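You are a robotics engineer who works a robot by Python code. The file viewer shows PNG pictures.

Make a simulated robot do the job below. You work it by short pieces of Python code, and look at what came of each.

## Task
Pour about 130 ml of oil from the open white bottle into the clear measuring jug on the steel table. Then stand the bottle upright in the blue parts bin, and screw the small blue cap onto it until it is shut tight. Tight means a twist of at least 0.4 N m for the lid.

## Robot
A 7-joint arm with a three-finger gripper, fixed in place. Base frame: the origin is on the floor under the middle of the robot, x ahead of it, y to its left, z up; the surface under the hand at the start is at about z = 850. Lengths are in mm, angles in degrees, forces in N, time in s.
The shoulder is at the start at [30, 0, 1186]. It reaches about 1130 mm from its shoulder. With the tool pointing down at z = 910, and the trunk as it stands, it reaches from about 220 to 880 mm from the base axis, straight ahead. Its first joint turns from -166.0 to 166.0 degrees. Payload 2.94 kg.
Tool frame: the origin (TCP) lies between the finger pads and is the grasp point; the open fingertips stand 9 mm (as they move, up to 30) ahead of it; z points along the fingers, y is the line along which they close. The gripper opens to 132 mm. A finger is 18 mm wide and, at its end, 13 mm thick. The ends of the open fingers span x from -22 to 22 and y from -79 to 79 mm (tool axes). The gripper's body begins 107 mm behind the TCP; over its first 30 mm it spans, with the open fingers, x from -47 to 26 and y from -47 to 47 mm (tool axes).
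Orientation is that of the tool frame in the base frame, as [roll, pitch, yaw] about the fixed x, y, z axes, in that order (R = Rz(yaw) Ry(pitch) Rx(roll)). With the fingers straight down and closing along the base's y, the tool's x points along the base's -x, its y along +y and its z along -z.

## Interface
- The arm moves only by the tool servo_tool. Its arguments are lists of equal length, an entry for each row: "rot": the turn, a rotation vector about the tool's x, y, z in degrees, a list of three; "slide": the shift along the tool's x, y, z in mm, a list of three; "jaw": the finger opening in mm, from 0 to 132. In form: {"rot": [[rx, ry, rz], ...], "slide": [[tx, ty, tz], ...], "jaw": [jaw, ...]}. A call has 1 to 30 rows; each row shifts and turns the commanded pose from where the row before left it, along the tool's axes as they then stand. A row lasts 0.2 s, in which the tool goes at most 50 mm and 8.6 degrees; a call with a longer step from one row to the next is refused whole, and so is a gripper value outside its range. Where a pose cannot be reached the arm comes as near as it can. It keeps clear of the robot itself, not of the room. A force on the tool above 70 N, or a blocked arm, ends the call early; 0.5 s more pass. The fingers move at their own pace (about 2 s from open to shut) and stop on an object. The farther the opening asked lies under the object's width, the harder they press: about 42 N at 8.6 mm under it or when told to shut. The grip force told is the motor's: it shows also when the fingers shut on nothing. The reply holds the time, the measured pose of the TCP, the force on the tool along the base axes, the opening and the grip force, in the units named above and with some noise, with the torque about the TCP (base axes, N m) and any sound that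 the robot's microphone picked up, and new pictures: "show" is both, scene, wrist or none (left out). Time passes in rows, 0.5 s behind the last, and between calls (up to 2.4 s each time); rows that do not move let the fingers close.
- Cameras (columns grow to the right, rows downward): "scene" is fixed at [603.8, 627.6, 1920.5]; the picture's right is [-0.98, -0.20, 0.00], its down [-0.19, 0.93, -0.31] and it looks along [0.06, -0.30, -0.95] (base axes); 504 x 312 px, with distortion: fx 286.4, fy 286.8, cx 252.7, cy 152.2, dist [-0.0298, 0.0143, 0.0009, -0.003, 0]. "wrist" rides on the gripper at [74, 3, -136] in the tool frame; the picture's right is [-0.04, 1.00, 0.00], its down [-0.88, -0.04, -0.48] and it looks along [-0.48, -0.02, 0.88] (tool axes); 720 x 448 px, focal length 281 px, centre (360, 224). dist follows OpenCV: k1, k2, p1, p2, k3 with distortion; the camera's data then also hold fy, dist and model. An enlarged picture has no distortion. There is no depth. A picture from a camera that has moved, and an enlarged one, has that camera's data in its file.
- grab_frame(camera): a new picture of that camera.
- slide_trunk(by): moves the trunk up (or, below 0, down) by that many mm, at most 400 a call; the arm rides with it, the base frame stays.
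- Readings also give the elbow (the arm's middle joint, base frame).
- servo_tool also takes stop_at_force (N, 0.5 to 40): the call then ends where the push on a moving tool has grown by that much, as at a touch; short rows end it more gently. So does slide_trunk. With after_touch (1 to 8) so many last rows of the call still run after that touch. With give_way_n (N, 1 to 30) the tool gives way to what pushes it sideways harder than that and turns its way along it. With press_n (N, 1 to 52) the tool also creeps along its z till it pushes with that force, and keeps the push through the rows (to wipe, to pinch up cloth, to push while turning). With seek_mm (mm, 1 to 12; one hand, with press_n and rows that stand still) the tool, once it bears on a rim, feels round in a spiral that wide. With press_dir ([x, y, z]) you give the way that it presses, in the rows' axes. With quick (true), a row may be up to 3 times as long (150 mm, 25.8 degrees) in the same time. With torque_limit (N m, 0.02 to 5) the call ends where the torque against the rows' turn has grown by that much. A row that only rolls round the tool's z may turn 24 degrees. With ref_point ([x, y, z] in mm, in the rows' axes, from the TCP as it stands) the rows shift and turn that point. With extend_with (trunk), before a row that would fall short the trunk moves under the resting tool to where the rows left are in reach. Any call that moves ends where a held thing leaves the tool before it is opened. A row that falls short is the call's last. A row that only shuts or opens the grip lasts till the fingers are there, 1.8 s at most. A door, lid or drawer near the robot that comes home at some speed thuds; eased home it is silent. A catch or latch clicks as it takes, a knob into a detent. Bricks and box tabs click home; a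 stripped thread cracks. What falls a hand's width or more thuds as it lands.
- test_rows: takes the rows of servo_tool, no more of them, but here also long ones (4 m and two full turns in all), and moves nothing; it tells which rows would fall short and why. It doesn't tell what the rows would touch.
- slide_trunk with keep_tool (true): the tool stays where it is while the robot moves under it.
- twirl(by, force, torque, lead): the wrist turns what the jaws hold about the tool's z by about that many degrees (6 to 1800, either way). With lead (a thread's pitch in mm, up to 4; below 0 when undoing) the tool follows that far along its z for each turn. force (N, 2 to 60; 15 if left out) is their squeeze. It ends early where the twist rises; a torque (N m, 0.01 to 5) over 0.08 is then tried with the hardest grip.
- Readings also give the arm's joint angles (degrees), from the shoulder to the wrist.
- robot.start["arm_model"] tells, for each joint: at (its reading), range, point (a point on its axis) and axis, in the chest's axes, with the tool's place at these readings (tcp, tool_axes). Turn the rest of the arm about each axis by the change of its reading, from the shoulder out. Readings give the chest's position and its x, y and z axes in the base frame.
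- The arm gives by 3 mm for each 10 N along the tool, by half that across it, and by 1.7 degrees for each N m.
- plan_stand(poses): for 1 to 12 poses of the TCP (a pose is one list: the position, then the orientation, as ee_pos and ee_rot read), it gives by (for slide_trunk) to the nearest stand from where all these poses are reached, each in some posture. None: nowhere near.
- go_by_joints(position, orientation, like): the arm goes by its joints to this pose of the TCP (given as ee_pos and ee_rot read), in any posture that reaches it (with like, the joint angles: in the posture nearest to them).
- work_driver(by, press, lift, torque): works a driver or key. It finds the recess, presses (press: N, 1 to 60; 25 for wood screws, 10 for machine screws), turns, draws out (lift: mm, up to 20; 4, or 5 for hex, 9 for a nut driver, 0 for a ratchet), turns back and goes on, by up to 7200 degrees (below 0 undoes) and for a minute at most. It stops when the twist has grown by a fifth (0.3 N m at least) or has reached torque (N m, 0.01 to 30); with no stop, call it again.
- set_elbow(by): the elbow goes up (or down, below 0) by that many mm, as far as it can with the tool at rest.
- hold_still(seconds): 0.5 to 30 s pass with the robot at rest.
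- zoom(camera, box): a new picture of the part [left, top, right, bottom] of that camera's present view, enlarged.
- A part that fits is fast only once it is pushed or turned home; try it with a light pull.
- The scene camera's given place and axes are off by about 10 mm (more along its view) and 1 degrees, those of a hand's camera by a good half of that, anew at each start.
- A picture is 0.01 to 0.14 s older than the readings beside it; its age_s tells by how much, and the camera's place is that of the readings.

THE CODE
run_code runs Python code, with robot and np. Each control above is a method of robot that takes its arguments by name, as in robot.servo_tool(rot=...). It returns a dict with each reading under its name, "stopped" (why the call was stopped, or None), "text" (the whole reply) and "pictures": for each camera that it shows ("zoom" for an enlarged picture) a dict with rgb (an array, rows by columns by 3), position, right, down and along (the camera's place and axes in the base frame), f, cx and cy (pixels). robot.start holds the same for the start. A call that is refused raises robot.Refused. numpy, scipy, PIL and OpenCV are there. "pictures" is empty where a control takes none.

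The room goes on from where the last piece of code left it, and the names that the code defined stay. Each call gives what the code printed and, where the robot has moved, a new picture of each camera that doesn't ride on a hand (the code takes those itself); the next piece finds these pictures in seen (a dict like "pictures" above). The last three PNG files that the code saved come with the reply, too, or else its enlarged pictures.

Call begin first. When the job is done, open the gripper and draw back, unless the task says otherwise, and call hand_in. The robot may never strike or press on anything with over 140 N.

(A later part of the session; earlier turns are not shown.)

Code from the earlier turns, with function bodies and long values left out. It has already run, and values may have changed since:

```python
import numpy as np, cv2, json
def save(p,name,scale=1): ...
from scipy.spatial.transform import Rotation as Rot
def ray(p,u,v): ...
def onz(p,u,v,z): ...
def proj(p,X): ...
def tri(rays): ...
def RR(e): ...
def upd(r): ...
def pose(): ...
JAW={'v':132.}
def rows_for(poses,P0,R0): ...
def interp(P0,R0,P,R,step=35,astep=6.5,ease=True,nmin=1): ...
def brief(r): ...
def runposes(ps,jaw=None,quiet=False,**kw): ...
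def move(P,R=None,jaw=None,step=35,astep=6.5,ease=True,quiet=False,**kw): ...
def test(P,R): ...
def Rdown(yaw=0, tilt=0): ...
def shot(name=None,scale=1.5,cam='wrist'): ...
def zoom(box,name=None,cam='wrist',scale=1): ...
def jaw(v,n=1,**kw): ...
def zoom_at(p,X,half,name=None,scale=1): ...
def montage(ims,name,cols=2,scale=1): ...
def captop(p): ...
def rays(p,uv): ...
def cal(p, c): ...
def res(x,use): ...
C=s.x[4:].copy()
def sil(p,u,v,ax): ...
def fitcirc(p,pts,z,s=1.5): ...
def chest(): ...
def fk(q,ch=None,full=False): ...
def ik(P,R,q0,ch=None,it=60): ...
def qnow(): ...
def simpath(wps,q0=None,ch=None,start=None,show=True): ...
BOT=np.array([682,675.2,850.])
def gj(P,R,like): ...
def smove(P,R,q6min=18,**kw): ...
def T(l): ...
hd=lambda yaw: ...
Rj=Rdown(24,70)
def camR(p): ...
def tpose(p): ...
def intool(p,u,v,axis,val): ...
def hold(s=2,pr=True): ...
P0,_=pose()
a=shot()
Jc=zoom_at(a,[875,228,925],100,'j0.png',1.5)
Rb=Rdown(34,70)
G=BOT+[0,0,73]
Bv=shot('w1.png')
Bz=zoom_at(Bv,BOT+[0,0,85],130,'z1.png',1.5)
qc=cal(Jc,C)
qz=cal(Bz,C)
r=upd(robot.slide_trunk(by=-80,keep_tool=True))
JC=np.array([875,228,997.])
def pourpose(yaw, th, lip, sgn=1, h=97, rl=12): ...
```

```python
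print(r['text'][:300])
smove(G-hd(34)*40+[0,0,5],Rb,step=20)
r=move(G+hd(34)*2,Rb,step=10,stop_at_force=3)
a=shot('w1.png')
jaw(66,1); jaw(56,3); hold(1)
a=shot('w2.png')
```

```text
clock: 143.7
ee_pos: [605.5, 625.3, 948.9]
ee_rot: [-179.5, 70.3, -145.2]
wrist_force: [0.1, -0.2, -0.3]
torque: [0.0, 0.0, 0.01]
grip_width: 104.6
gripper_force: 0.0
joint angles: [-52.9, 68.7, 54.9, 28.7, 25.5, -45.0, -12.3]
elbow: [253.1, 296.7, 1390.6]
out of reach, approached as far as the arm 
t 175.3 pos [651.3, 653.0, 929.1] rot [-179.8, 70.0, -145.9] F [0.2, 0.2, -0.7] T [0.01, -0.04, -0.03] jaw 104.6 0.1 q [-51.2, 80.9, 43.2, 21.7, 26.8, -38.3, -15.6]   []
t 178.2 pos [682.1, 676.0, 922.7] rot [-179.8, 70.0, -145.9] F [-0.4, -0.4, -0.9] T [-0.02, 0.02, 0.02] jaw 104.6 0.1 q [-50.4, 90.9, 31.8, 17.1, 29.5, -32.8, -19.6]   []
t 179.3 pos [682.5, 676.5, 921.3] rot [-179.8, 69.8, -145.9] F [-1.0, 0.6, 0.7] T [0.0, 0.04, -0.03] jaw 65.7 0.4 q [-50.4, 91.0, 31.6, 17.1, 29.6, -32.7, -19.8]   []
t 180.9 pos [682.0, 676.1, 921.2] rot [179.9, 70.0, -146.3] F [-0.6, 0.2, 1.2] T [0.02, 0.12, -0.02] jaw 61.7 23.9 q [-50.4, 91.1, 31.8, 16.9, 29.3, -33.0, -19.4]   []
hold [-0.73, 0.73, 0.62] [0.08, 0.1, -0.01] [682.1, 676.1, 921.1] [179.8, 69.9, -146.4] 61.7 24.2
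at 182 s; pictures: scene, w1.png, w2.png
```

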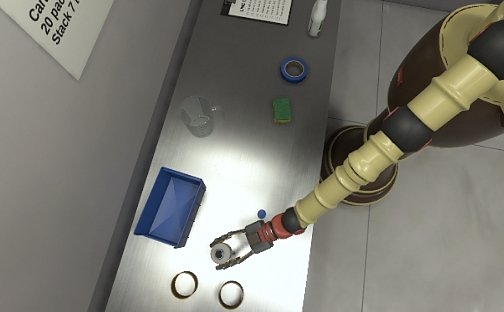

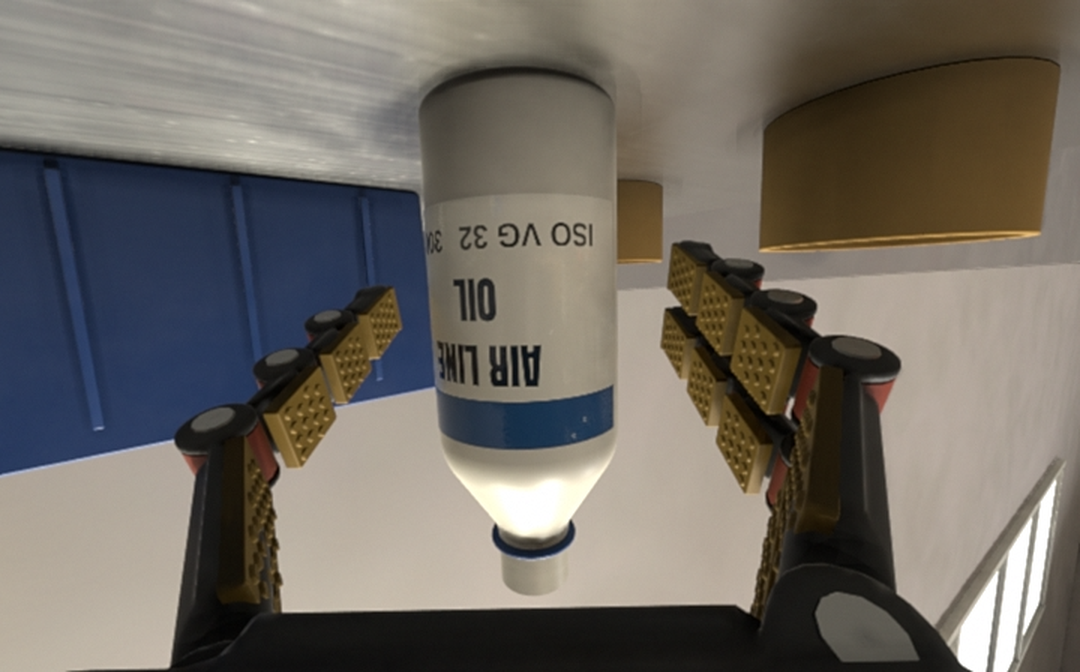

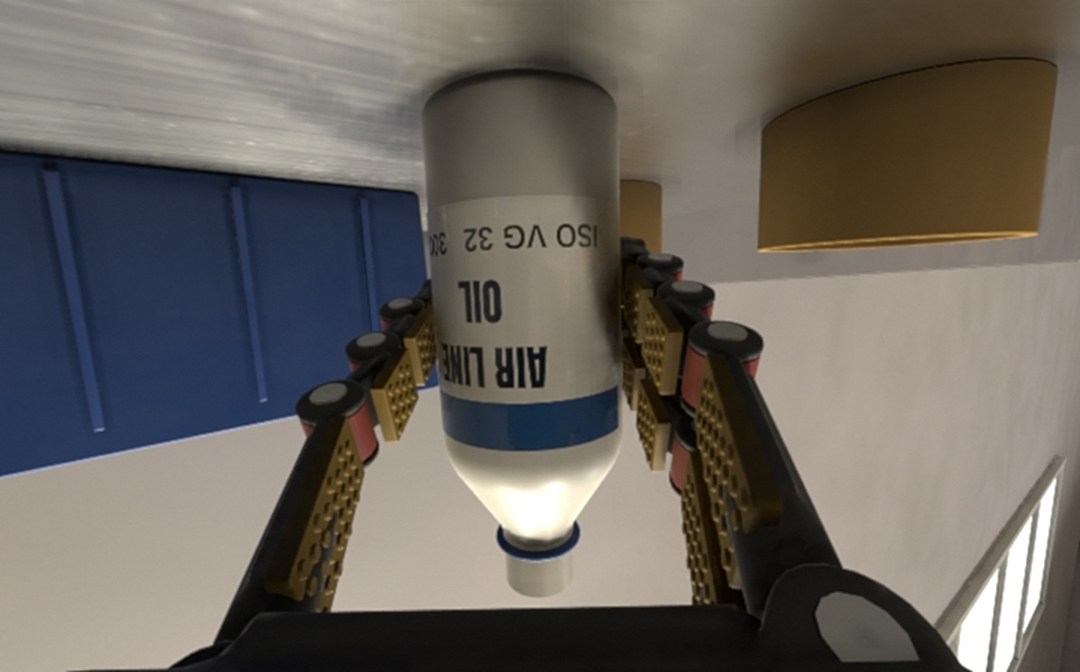

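```python
Gp=tpose(a); print(Gp[0],Gp[1].as_euler('xyz',degrees=True))
move(G+[0,0,25],Rb,step=8)
smove(G+[-10,-10,170],Rb,step=20)
hold(2); W1=[hold(30),hold(30)]
a=shot('w2.png')
zoom([195,225,255,280],'z1.png',cam='scene',scale=1.5)
```

```text
[681.4 676.8 922.5] [ 179.8   69.9 -146.3]
t 183.6 pos [682.1, 676.0, 950.0] rot [-179.7, 70.1, -145.7] F [0.0, -0.1, -2.5] T [0.03, 0.02, 0.03] jaw 61.7 24.1 q [-50.4, 84.1, 36.6, 20.4, 28.5, -34.1, -18.6]   []
t 186.1 pos [670.9, 662.9, 1092.9] rot [-179.7, 70.1, -145.7] F [0.3, -0.1, -2.6] T [0.0, -0.02, 0.05] jaw 61.7 23.8 q [-50.5, 56.3, 52.0, 34.3, 27.6, -35.5, -17.4]   []
hold [0.16, -0.08, -2.35] [-0.02, 0.03, -0.02] [669.4, 664.7, 1095.2] [-179.7, 70.1, -145.7] 61.7 23.8
hold [0.0, -0.03, -2.34] [0.03, 0.06, 0.0] [669.4, 664.7, 1095.2] [-179.7, 70.1, -145.7] 61.7 24.1
hold [-0.02, -0.03, -2.37] [-0.02, -0.03, -0.02] [669.4, 664.7, 1095.2] [-179.7, 70.1, -145.7] 61.7 24.0
at 248 s; pictures: scene, w2.png, z1.png
```

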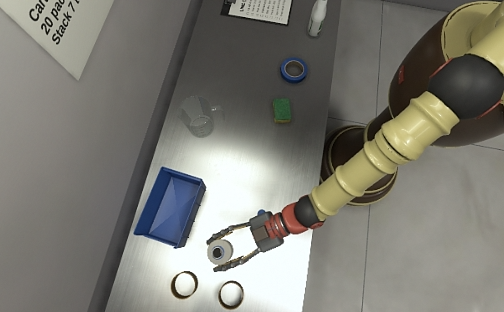

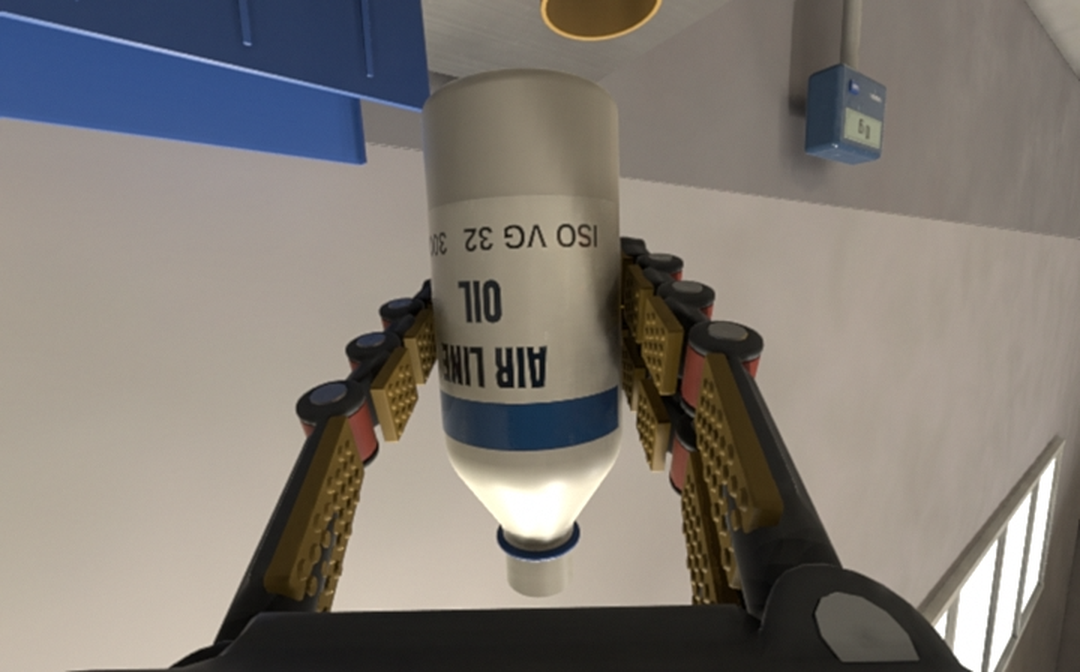

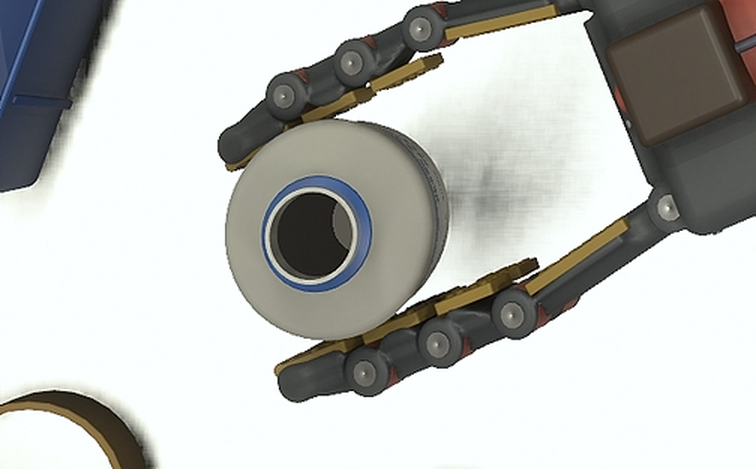

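```python
prof_z=np.array([0,3,111,119,125,136,147,150,170]);prof_r=np.array([29,32,32,30.8,28,21.1,14.3,13,13])
g=np.arange(-32,32.1,1.);zz=np.arange(2,170,1.)
X_,Y_,Z_=np.meshgrid(g,g,zz,indexing='ij'); ins=np.hypot(X_,Y_)<np.interp(Z_,prof_z,prof_r)-1.2
Xi,Zi=X_[ins],Z_[ins]
def vol(th):
    t=np.radians(th); return ((Zi*np.cos(t)-Xi*np.sin(t))<(170*np.cos(t)-11.8*np.sin(t))).sum()/1000
print([(t,round(vol(t))) for t in [0,50,60,65,70,72,74,76,78,80,82,84,86,88,90,92]])
JC=np.array([875.3,226.5,997.])
# points on bottle+hand in tool frame
Rup=Rdown(0,70); HG=72.5
bp=np.array([[np.interp(z,prof_z,prof_r)*np.cos(a),np.interp(z,prof_z,prof_r)*np.sin(a),z-HG] for z in np.arange(0,171,4) for a in np.radians(np.arange(0,360,15))])
bp=Rup.inv().apply(bp)
def boxpts(x,y,z,d=8):
    return np.array(np.meshgrid(*[np.linspace(a,b,int((b-a)/d)+2) for a,b in (x,y,z)])).reshape(3,-1).T
hp=np.vstack([boxpts((-22,22),(30,55),(-107,22)),boxpts((-22,22),(-55,-30),(-107,22)),boxpts((-47,26),(-50,50),(-137,-107)),boxpts((-85,100),(-25,25),(-175,-115)),boxpts((-50,50),(-50,50),(-300,-137))])
jp=[[JC[0]+np.interp(z,[850,997],[50,61])*np.cos(a),JC[1]+np.interp(z,[850,997],[50,61])*np.sin(a),z] for z in np.arange(997,900,-6) for a in np.radians(np.arange(0,360,5))]
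hdir=hd(24.5);hs=np.cross([0,0,1],hdir)
jp+= [JC-hdir*d+hs*s+[0,0,-dz] for d in np.arange(60,102,5) for s in (-13,0,13) for dz in (2,20,40,60)]+[JC+hdir*d+hs*s for d in (65,72) for s in (-10,0,10)]
from scipy.spatial import cKDTree
JT=cKDTree(np.array(jp))
def clear(P,R): return round(JT.query(P+R.apply(bp))[0].min()),round(JT.query(P+R.apply(hp))[0].min())
YW=30
side=-np.cross(hd(YW),[0,0,1]) # direction the mouth tips to
def lipat(th): return JC-side*np.interp(th,[0,40,60,75,90],[75,45,24,20,20])+[0,0,np.interp(th,[0,30,50,60,70,80,90],[150,115,80,60,47,37,30])]
def pp(th): return pourpose(YW,th,lipat(th),-1,h=170-HG)
for th in (0,15,30,40,50,60,65,70,75,80,85,90): print(th,pp(th)[0],clear(*pp(th)))
Q=simpath([(pp(0)[0]+[0,0,50],pp(0)[1])]+[pp(t) for t in (0,30,50,60,70,80,90)])
```

```text
[(0, 401), (50, 394), (60, 380), (65, 366), (70, 344), (72, 332), (74, 316), (76, 296), (78, 270), (80, 243), (82, 214), (84, 185), (86, 155), (88, 127), (90, 101), (92, 73)]
0 [ 918.8  151.2 1049.5] (0, 25)
15 [ 925.6  139.4 1038.4] (17, 3)
30 [ 931.1  129.8 1033.6] (30, 8)
40 [ 933.7  125.3 1027.5] (30, 8)
50 [ 933.8  125.3 1023.5] (24, 3)
60 [ 932.5  127.4 1018.6] (13, 4)
65 [ 933.4  126.  1020.2] (12, 8)
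70 [ 933.8  125.1 1021.9] (11, 13)
75 [ 933.9  124.9 1025.4] (11, 16)
80 [ 934.4  124.2 1028.9] (11, 17)
85 [ 934.4  124.2 1034. ] (13, 20)
90 [ 934.   124.7 1039. ] (14, 19)
[ 918.8  151.2 1099.5] q [ -1.7  56.4  50.4  36.5 -44.1 -39.9  26.4] err 0.0 min|q6| 36 maxstep 2 margin 32
[ 918.8  151.2 1049.5] q [ -1.8  64.4  47.9  31.9 -43.4 -40.5  25.5] err 0.0 min|q6| 40 maxstep 2 margin 30
[ 931.1  129.8 1033.6] q [ -3.4  66.5  54.8  21.2 -26.1 -37.7 -15.1] err 0.0 min|q6| 38 maxstep 4 margin 19
[ 933.8  125.3 1023.5] q [ -4.9  70.8  56.8  14.3 -14.6 -40.1 -42.4] err 0.0 min|q6| 38 maxstep 4 margin 12
[ 932.5  127.4 1018.6] q [ -5.9  73.8  56.7  11.5  -9.8 -42.5 -55.2] err 0.0 min|q6| 41 maxstep 3 margin 9
[ 933.8  125.1 1021.9] q [ -6.2  76.   56.2   9.4  -7.  -45.1 -66.6] err 0.0 min|q6| 43 maxstep 3 margin 7
[ 934.4  124.2 1028.9] q [ -6.4  77.8  55.9   7.6  -5.2 -48.  -77.2] err 0.0 min|q6| 46 maxstep 3 margin 6
[ 934.   124.7 1039. ] q [ -6.6  79.1  55.7   6.2  -4.4 -51.1 -87.1] err 0.0 min|q6| 49 maxstep 3 margin 4
at 248 s; pictures: none, as the robot has not moved
```

```python
def lipat(th): return JC-side*np.interp(th,[0,40,60,75,90],[75,40,18,14,14])+[0,0,np.interp(th,[0,30,50,60,70,80,90],[210,160,110,85,55,41,34])]
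for th in (0,15,30,40,50,60,65,70,75,80,85,90): print(th,pp(th)[0],clear(*pp(th)))
smove([690,560,1210],Rdown(34,70),step=20)
r=upd(robot.slide_trunk(by=-90)); brief(r); print(chest()[0])
Q=simpath([([830,350,1130],Rdown(30,70)),pp(0)]+[pp(t) for t in (30,50,60,70,80,90)])
```

```text
0 [ 918.8  151.2 1109.5] (40, 84)
15 [ 924.7  141.  1090.9] (31, 53)
30 [ 929.2  133.1 1078.6] (49, 33)
40 [ 931.2  129.6 1065. ] (51, 28)
50 [ 931.   130.  1053.5] (44, 21)
60 [ 929.5  132.6 1043.6] (32, 10)
65 [ 930.4  131.1 1036.7] (25, 3)
70 [ 930.8  130.3 1029.9] (16, 6)
75 [ 930.9  130.1 1031.4] (14, 10)
80 [ 931.4  129.4 1032.9] (13, 14)
85 [ 931.4  129.4 1038. ] (15, 15)
90 [ 931.   129.9 1043. ] (16, 18)
t 250.5 pos [693.6, 560.4, 1206.4] rot [-179.5, 70.1, -145.7] F [0.4, -0.4, -3.0] T [-0.02, -0.01, 0.0] jaw 61.7 24.5 q [-42.7, 29.6, 64.8, 49.1, 14.7, -34.7, -9.3]   []
t 252.2 pos [693.8, 560.2, 1118.9] rot [-179.7, 70.1, -145.7] F [0.4, -0.3, -2.1] T [0.0, 0.02, 0.01] jaw 61.7 24.1 q [-42.7, 29.6, 65.4, 48.2, 14.7, -34.4, -9.4]   []
[   6.2    7.  1386.2]
[ 830.  350. 1130.] q [-20.8  30.5  64.   47.2 -16.3 -32.7  10.8] err 0.0 min|q6| 33 maxstep 2 margin 28
[ 918.8  151.2 1109.5] q [ -1.8  42.8  52.7  44.1 -47.4 -37.2  30.6] err 0.0 min|q6| 33 maxstep 2 margin 31
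[ 929.2  133.1 1078.6] q [ -3.8  44.   62.8  32.4 -27.6 -34.5 -13. ] err 0.0 min|q6| 34 maxstep 4 margin 30
[ 931.   130.  1053.5] q [ -5.4  48.6  66.6  24.8 -14.4 -38.1 -42.2] err 0.0 min|q6| 35 maxstep 4 margin 23
[ 929.5  132.6 1043.6] q [ -6.4  51.4  67.3  22.   -9.2 -41.2 -55.5] err 0.0 min|q6| 39 maxstep 3 margin 20
[ 930.8  130.3 1029.9] q [ -6.8  56.   66.3  18.8  -6.2 -44.7 -67.1] err 0.0 min|q6| 42 maxstep 3 margin 17
[ 931.4  129.4 1032.9] q [ -7.   58.1  66.2  17.   -4.4 -48.  -77.7] err 0.0 min|q6| 45 maxstep 3 margin 15
[ 931.   129.9 1043. ] q [ -7.2  59.   66.5  15.7  -3.6 -51.2 -87.6] err 0.0 min|q6| 49 maxstep 3 margin 14
at 252 s; pictures: scene
```

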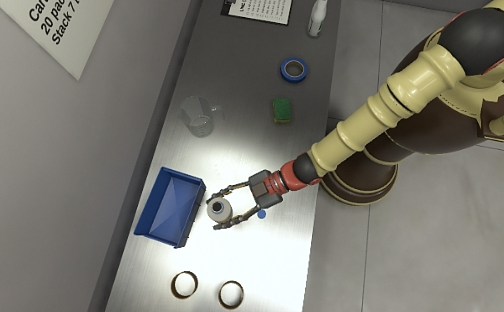

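```python
def lipat(th): return JC-side*np.interp(th,[0,40,60,75,90],[75,40,18,14,14])+[0,0,np.interp(th,[0,30,50,60,70,80,90],[230,180,130,100,70,48,39])]
for YW in (20,30,38,45):
    side=-np.cross(hd(YW),[0,0,1])
    print(YW,[(th,clear(*pp(th))) for th in (0,30,50,60,70,75,80,85,90)])
    Q=simpath([([830,350,1130],Rdown(30,70)),pp(0)]+[pp(t) for t in (30,50,60,70,80,90)],show=False); print(Q[-1],np.abs(Q[:,5]).min(),Q[:,3].min())
```

```text
20 [(0, (60, 100)), (30, (59, 52)), (50, (59, 36)), (60, (45, 22)), (70, (30, 9)), (75, (25, 10)), (80, (20, 10)), (85, (20, 7)), (90, (21, 6))]
[-10.9  56.   62.5  27.8  13.  -57.  -97.1] 31.96032194008835 27.799469219061454
30 [(0, (60, 104)), (30, (59, 52)), (50, (59, 36)), (60, (45, 22)), (70, (30, 9)), (75, (25, 10)), (80, (20, 15)), (85, (20, 17)), (90, (21, 18))]
[ -7.2  58.1  66.9  16.1  -3.6 -51.1 -87.6] 32.652149444842394 16.063799451740344
38 [(0, (60, 104)), (30, (59, 52)), (50, (59, 36)), (60, (45, 22)), (70, (30, 8)), (75, (25, 9)), (80, (20, 14)), (85, (20, 19)), (90, (21, 22))]
[ -4.6  62.1  66.6   7.9 -18.2 -48.1 -77.5] 32.652149444842394 7.872006328108816
45 [(0, (60, 104)), (30, (59, 52)), (50, (59, 36)), (60, (45, 22)), (70, (30, 9)), (75, (25, 10)), (80, (20, 15)), (85, (20, 19)), (90, (21, 22))]
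[ -2.6  67.   63.1   2.8 -31.2 -47.4 -67.6] 32.652149444842394 2.765004824623088
at 252 s; pictures: none, as the robot has not moved
```

```python
YW=28; side=-np.cross(hd(YW),[0,0,1])
smove([830,350,1135],Rdown(30,70),step=22)
smove(*pp(0),step=22)
runposes([pp(t) for t in np.r_[1,3,np.arange(6,58,3),59,60]])
hold(2)
a=shot('w1.png'); zoom([140,55,260,150],'z1.png',cam='scene',scale=2)
```

```text
t 255.4 pos [829.9, 351.7, 1132.1] rot [179.7, 69.8, -150.3] F [1.0, 0.4, -2.5] T [0.02, -0.04, 0.0] jaw 61.7 23.7 q [-21.0, 29.0, 63.7, 49.5, -15.7, -33.2, 10.2]   []
t 258.3 pos [915.3, 149.8, 1129.5] rot [179.6, 69.9, -152.1] F [0.6, 0.7, -2.2] T [-0.03, -0.01, 0.02] jaw 61.7 24.3 q [-2.5, 37.7, 53.5, 49.2, -43.1, -36.7, 27.6]   []
t 263.3 pos [926.7, 128.3, 1058.8] rot [-100.9, 27.9, -85.1] F [0.2, 0.7, -2.5] T [0.07, 0.04, -0.01] jaw 61.7 24.4 q [-7.3, 43.8, 67.7, 30.6, -4.1, -42.9, -59.1]   []
hold [0.01, -0.01, -2.27] [0.05, 0.03, 0.01] [925.5, 129.1, 1060.0] [-100.9, 28.1, -85.1] 61.7 24.7
at 265 s; pictures: scene, w1.png, z1.png
```

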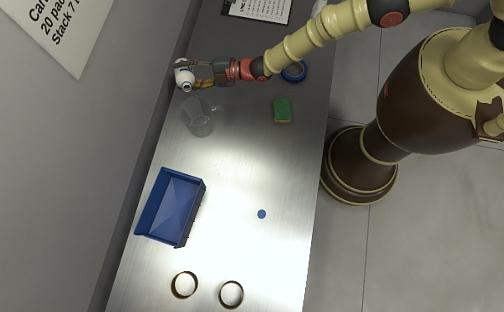

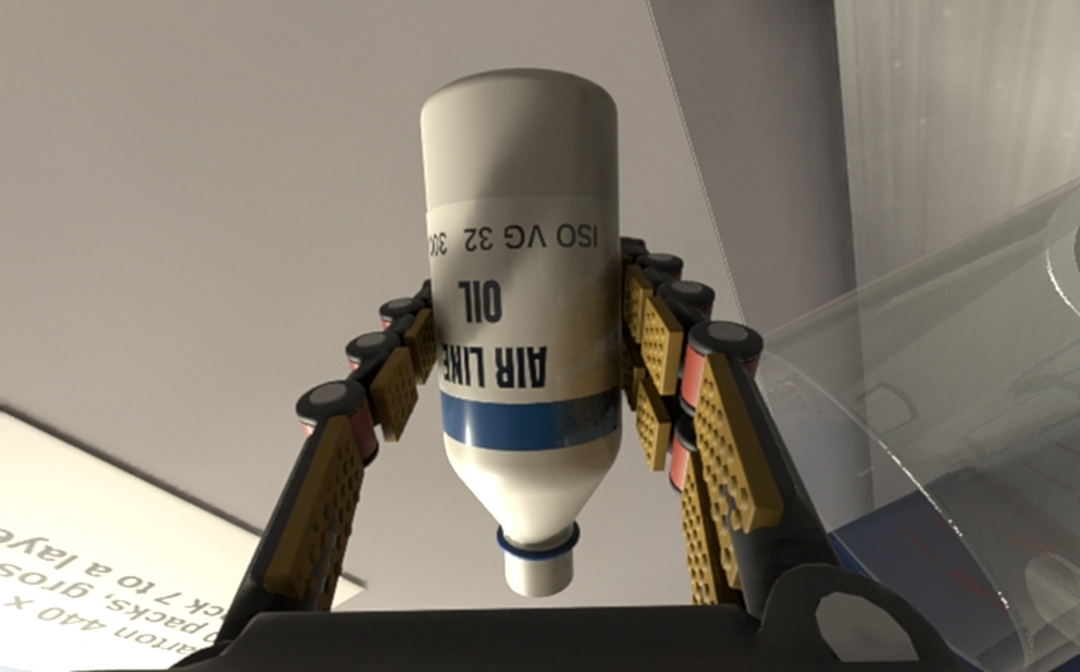

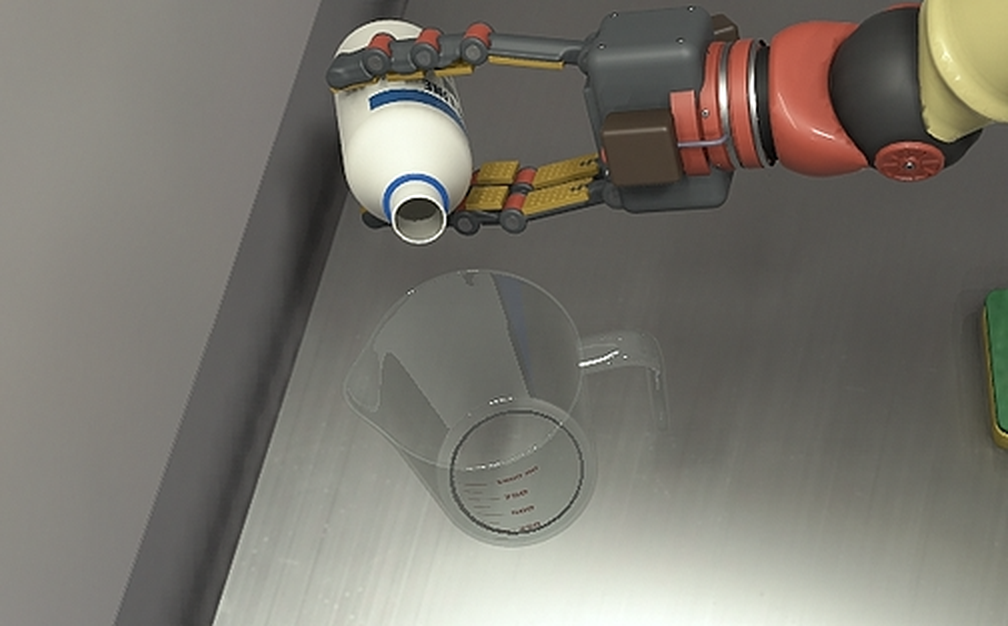

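```python
UPT=Rup.inv().apply([0,0,1.])
def tiltnow():
    p=shot(); P,R=tpose(p); ax=R.apply(UPT); return round(float(np.degrees(np.arccos(ax[2]))),2),p
TH={'v':60.}
def tilt_to(th,rate=1.0):
    t0=TH['v']; n=max(1,int(np.ceil(abs(th-t0)/rate)))
    ps=[pp(t) for t in np.linspace(t0,th,n+1)[1:]]
    rot,sl=rows_for(ps,*pp(t0))
    for i in range(0,n,30):
        r=upd(robot.servo_tool(rot=rot[i:i+30],slide=sl[i:i+30],jaw=[JAW['v']]*len(rot[i:i+30])))
        if r['stopped']: print('STOP',r['stopped']); break
    TH['v']=th; return r
print(tiltnow()[0])
tilt_to(70,1); hold(3); print(tiltnow()[0])
tilt_to(75,0.5); hold(6); t,p=tiltnow(); print(t,tpose(p)[0],pp(75)[0]); save(p,'w1.png',1.5)
zoom([155,70,240,145],'z1.png',cam='scene',scale=2)
```

```text
59.98
hold [0.11, 0.0, -2.27] [0.04, 0.06, 0.02] [928.3, 126.7, 1043.7] [-97.0, 18.7, -83.4] 61.7 24.3
70.05
hold [0.07, -0.01, -2.46] [0.01, 0.02, -0.03] [928.3, 125.5, 1042.5] [-95.0, 14.3, -82.9] 61.7 24.8
74.9 [ 927.1  125.7 1042.1] [ 927.5  128.2 1042.4]
at 279 s; pictures: scene, w1.png, z1.png
```

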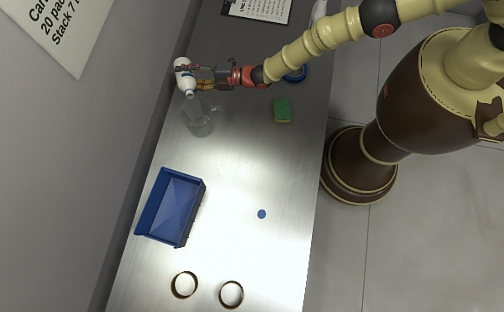

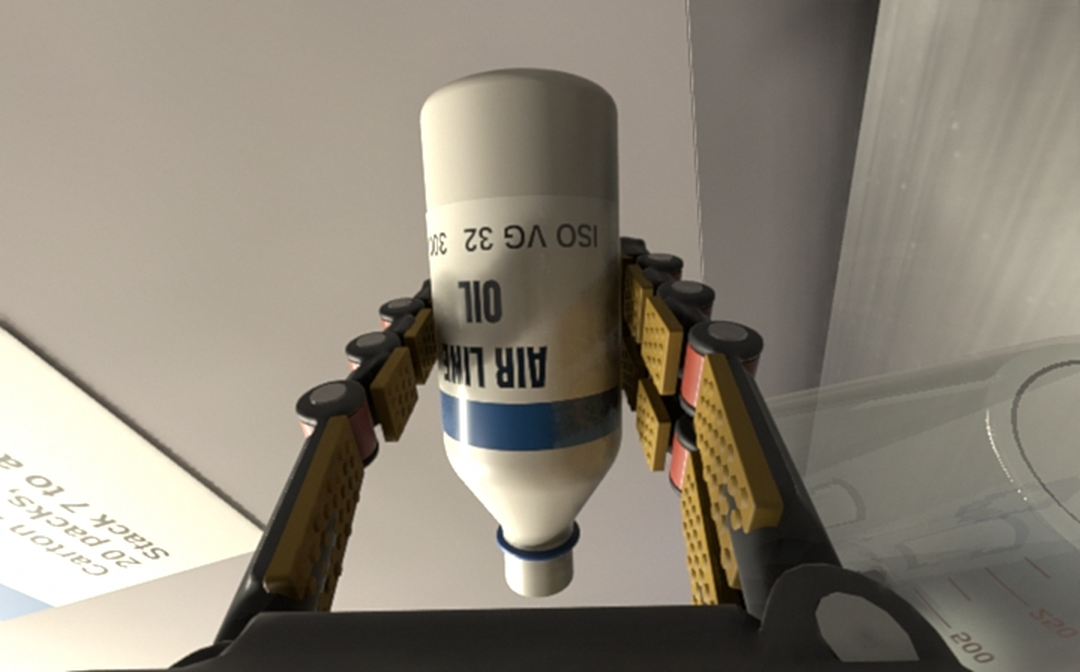

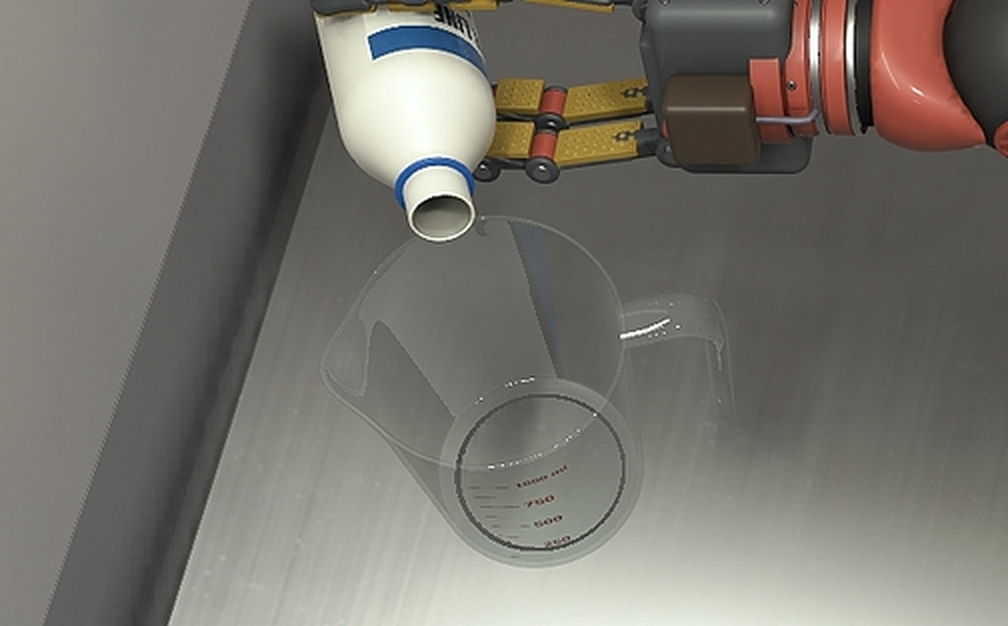

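```python
ims=[]
for th in (77,79,80.5,82):
    tilt_to(th,0.5)
    z=zoom([160,80,230,140],cam='scene'); F=hold(5); t,p=tiltnow(); print(th,t,'poured N',round(F[2]+2.36,2))
    z2=zoom([160,80,230,140],cam='scene'); ims+=[z['rgb'],z2['rgb']]
    if F[2]>-2.15: break
montage(ims,'m1.png',2,1.2); save(p,'w1.png',1.5)
```

```text
hold [0.09, 0.0, -2.34] [0.02, 0.02, 0.01] [928.2, 125.7, 1040.5] [-94.4, 12.5, -82.6] 61.7 24.4
77 76.78 poured N 0.02
hold [0.11, -0.15, -2.47] [0.03, 0.01, -0.01] [928.8, 124.9, 1040.4] [-93.7, 10.3, -82.5] 61.7 24.4
79 78.95 poured N -0.11
hold [-0.06, 0.01, -2.3] [0.04, 0.03, 0.02] [929.5, 124.3, 1041.1] [-93.2, 9.1, -82.5] 61.7 24.2
80.5 80.32 poured N 0.06
hold [0.1, 0.06, -2.43] [0.04, 0.02, 0.01] [927.1, 125.2, 1042.1] [-92.5, 7.7, -82.3] 61.7 24.8
82 82.05 poured N -0.07
at 304 s; pictures: scene, m1.png, w1.png
```

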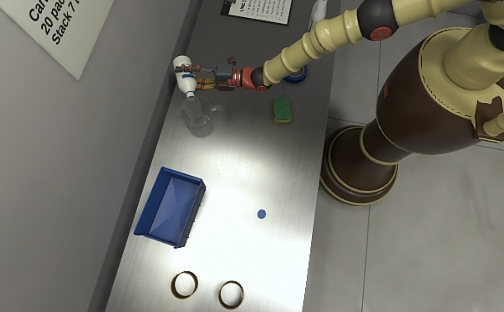

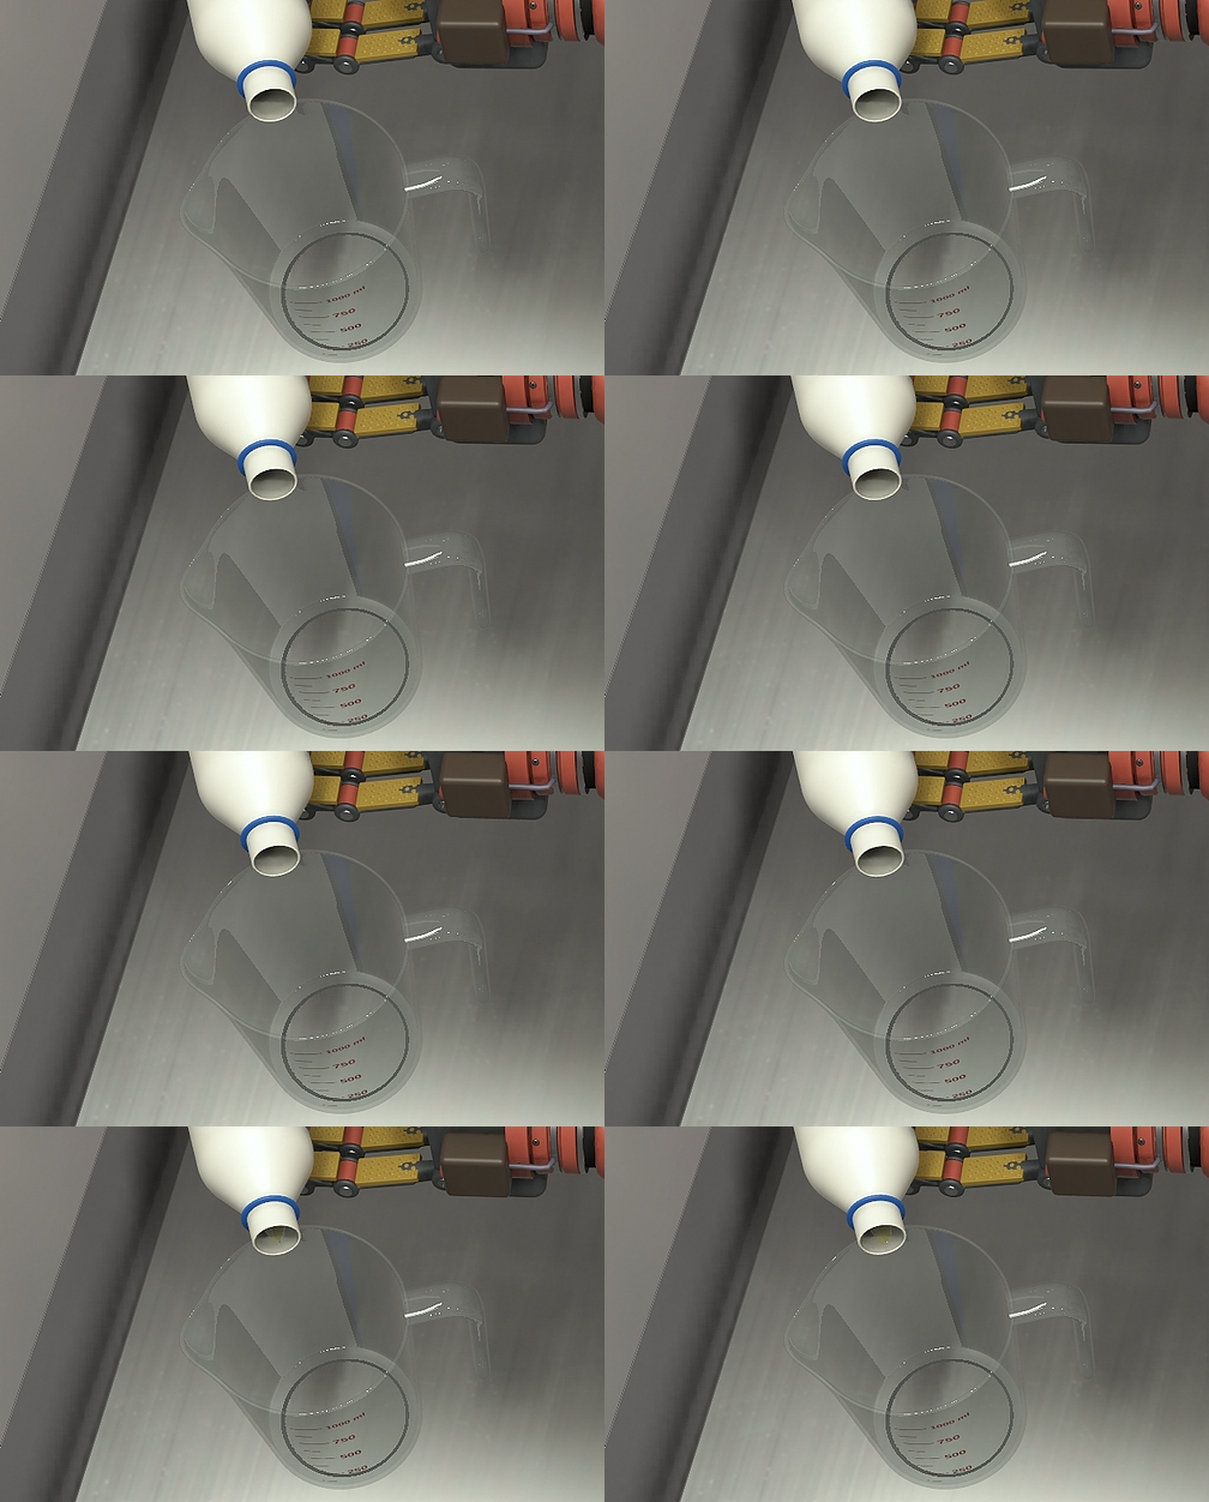

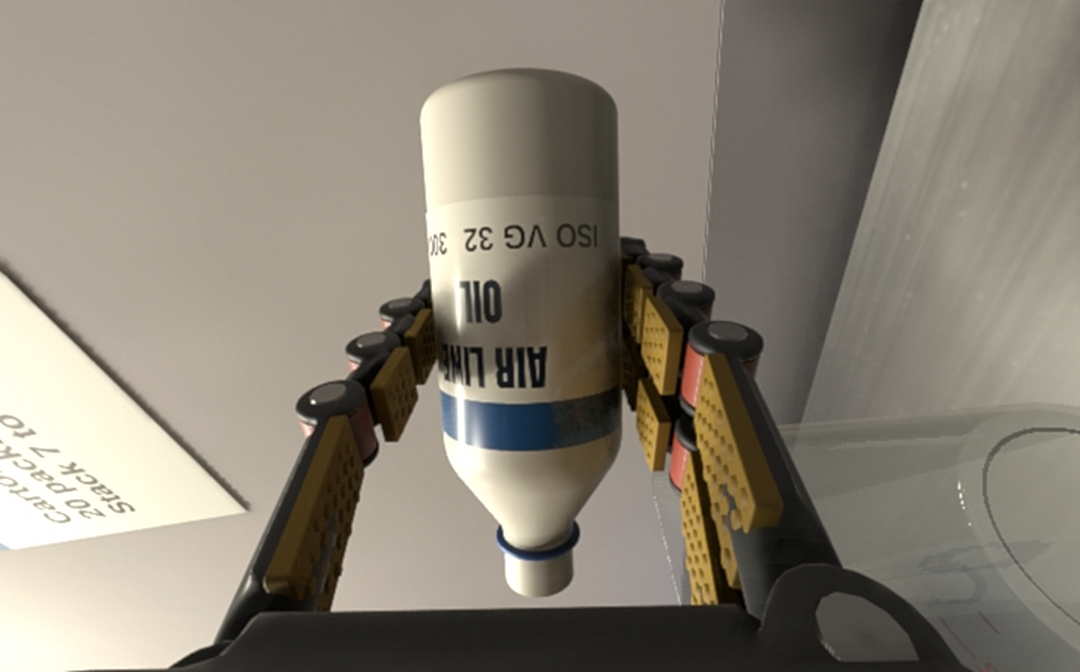

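```python
ims=[];log=[]
for th in (85,87):
    tilt_to(th,0.5)
    z=zoom([160,80,230,140],cam='scene'); hold(3,False); z1=zoom([160,80,230,140],cam='scene'); F=hold(10); t,p=tiltnow(); print(th,t,'poured N',round(F[2]+2.36,2))
    z2=zoom([160,80,230,140],cam='scene'); ims+=[z['rgb'],z1['rgb'],z2['rgb']]
    if F[2]>-1.7: break
montage(ims,'m1.png',3,1); save(p,'w1.png',1.5)
```

```text
hold [0.01, 0.01, -2.19] [-0.05, 0.01, 0.02] [927.7, 125.1, 1043.8] [-91.6, 5.0, -82.2] 61.7 24.2
85 84.89 poured N 0.17
hold [0.01, 0.04, -1.84] [0.06, -0.04, 0.0] [927.9, 124.5, 1045.8] [-90.9, 2.8, -82.1] 61.7 24.4
87 87.13 poured N 0.52
at 334 s; pictures: scene, m1.png, w1.png
```

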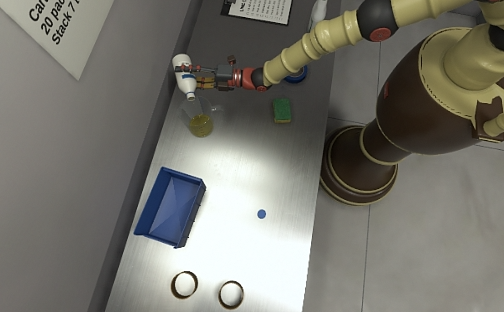

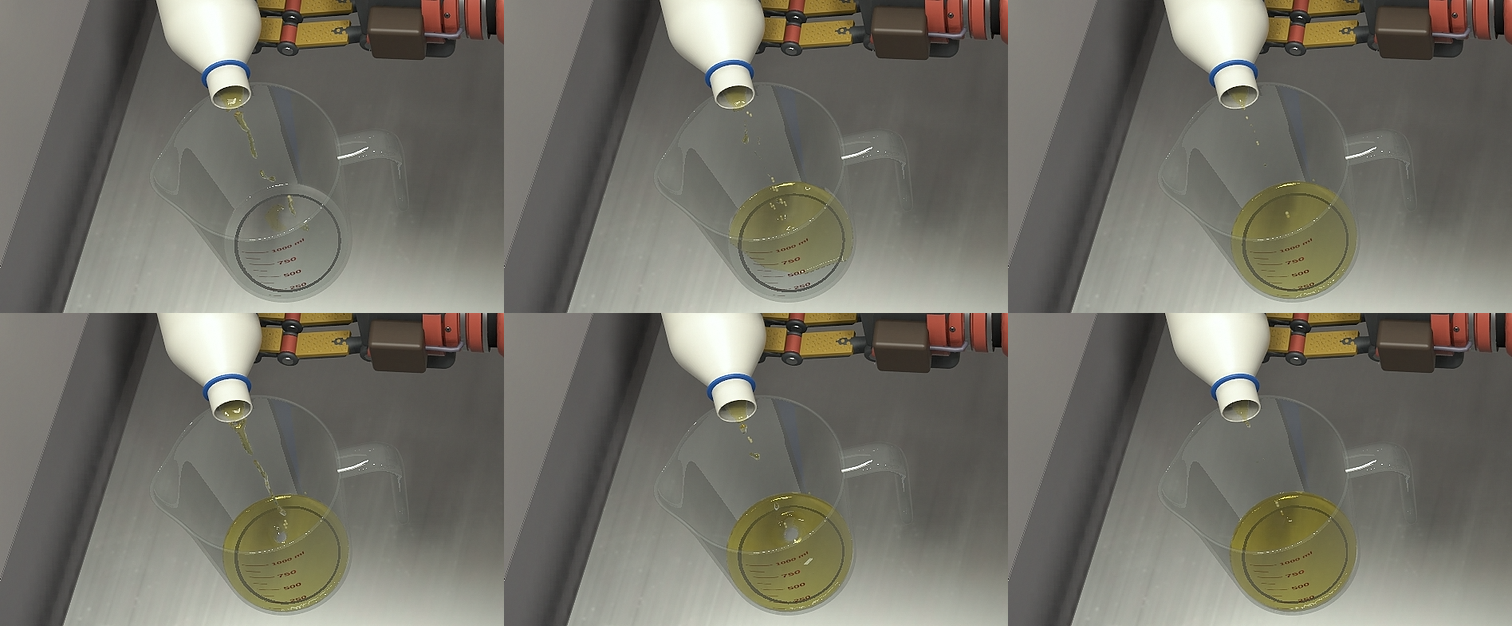

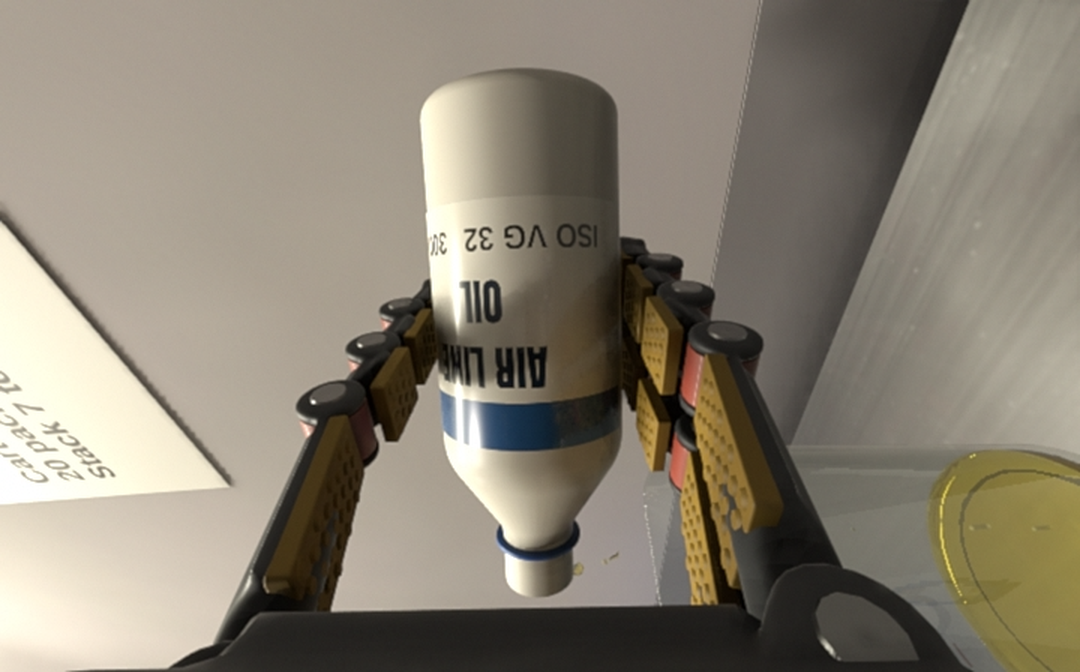

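```python
tilt_to(90.3,0.5); z=zoom([160,80,230,140],cam='scene'); hold(4,False); F=hold(8); t,p=tiltnow(); print(t,'poured N',round(F[2]+2.36,2))
z1=zoom([160,80,230,140],cam='scene')
tilt_to(85,1); hold(1,False); F=(hold(30)+hold(30))/2; print('poured N',round(F[2]+2.36,3))
z2=zoom([160,80,230,140],cam='scene'); montage([z['rgb'],z1['rgb'],z2['rgb']],'m1.png',3,1); p=shot('w1.png')
```

```text
hold [-0.06, 0.03, -1.6] [0.0, -0.01, 0.02] [929.3, 125.3, 1049.5] [-89.9, -0.5, -82.2] 61.7 23.6
90.45 poured N 0.76
hold [0.01, -0.01, -1.45] [0.02, -0.01, 0.01] [927.2, 124.0, 1044.7] [-91.4, 4.6, -82.2] 61.7 24.2
hold [-0.04, -0.02, -1.44] [0.03, 0.02, -0.01] [927.2, 124.1, 1044.7] [-91.4, 4.6, -82.2] 61.7 23.4
poured N 0.915
at 413 s; pictures: scene, m1.png, w1.png
```

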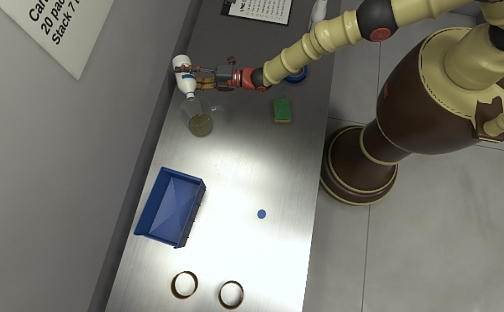

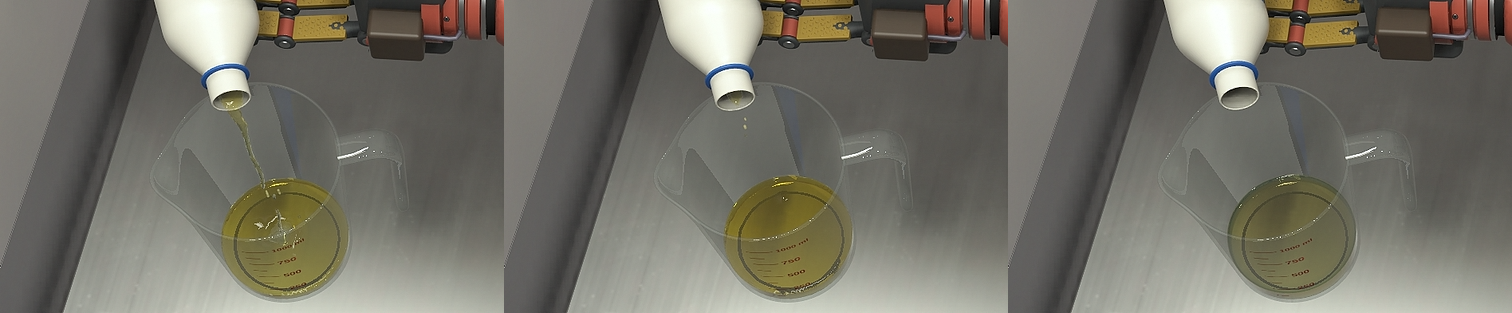

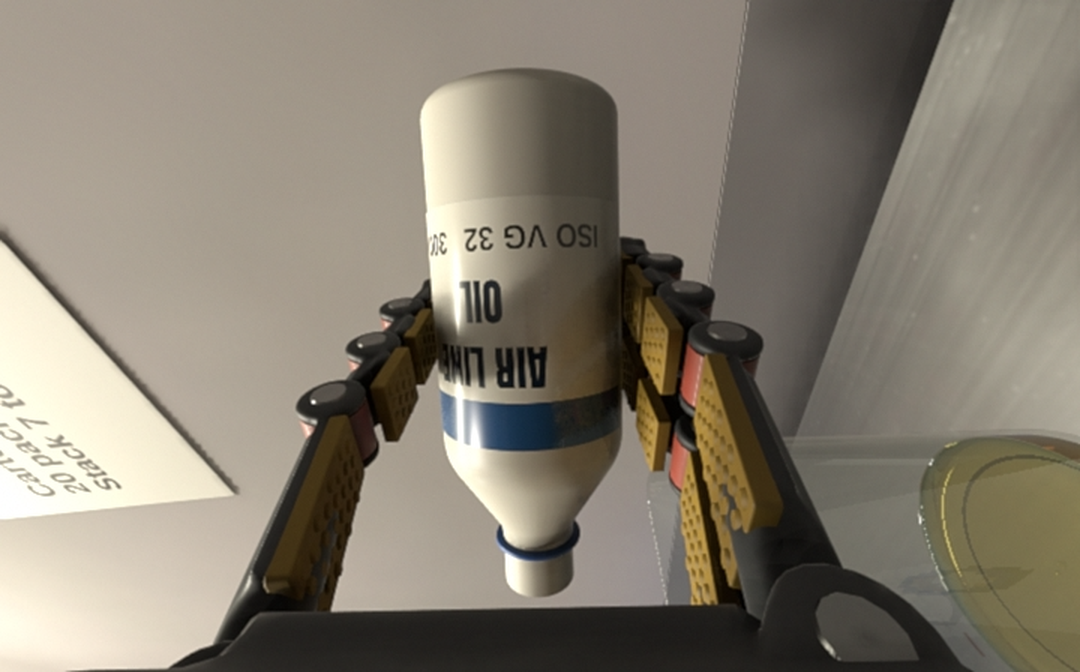

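```python
tilt_to(92.3,0.7); z=zoom([160,80,230,140],cam='scene'); hold(4,False); t,p=tiltnow(); print(t); F=hold(8); t,p=tiltnow(); print(t,'poured N',round(F[2]+2.36,2))
z1=zoom([160,80,230,140],cam='scene')
tilt_to(82,1); hold(1,False); F=(hold(30)+hold(30))/2; print('poured N',round(F[2]+2.36,3))
z2=zoom([160,80,230,140],cam='scene'); montage([z['rgb'],z1['rgb'],z2['rgb']],'m1.png',3,1); p=shot('w1.png'); zoom([560,280,720,440],'z1.png',scale=1.5)
```

```text
92.34
hold [0.02, -0.01, -1.3] [-0.03, -0.02, 0.01] [929.3, 125.8, 1052.0] [-88.8, -2.0, -82.2] 61.7 23.7
92.33 poured N 1.06
hold [0.01, 0.02, -1.28] [0.06, 0.01, 0.04] [928.1, 124.1, 1042.1] [-92.7, 7.6, -82.6] 61.7 23.4
hold [-0.06, 0.02, -1.31] [0.01, 0.0, -0.02] [928.1, 124.1, 1042.1] [-92.7, 7.6, -82.6] 61.7 23.6
poured N 1.065
at 492 s; pictures: scene, m1.png, w1.png, z1.png
```

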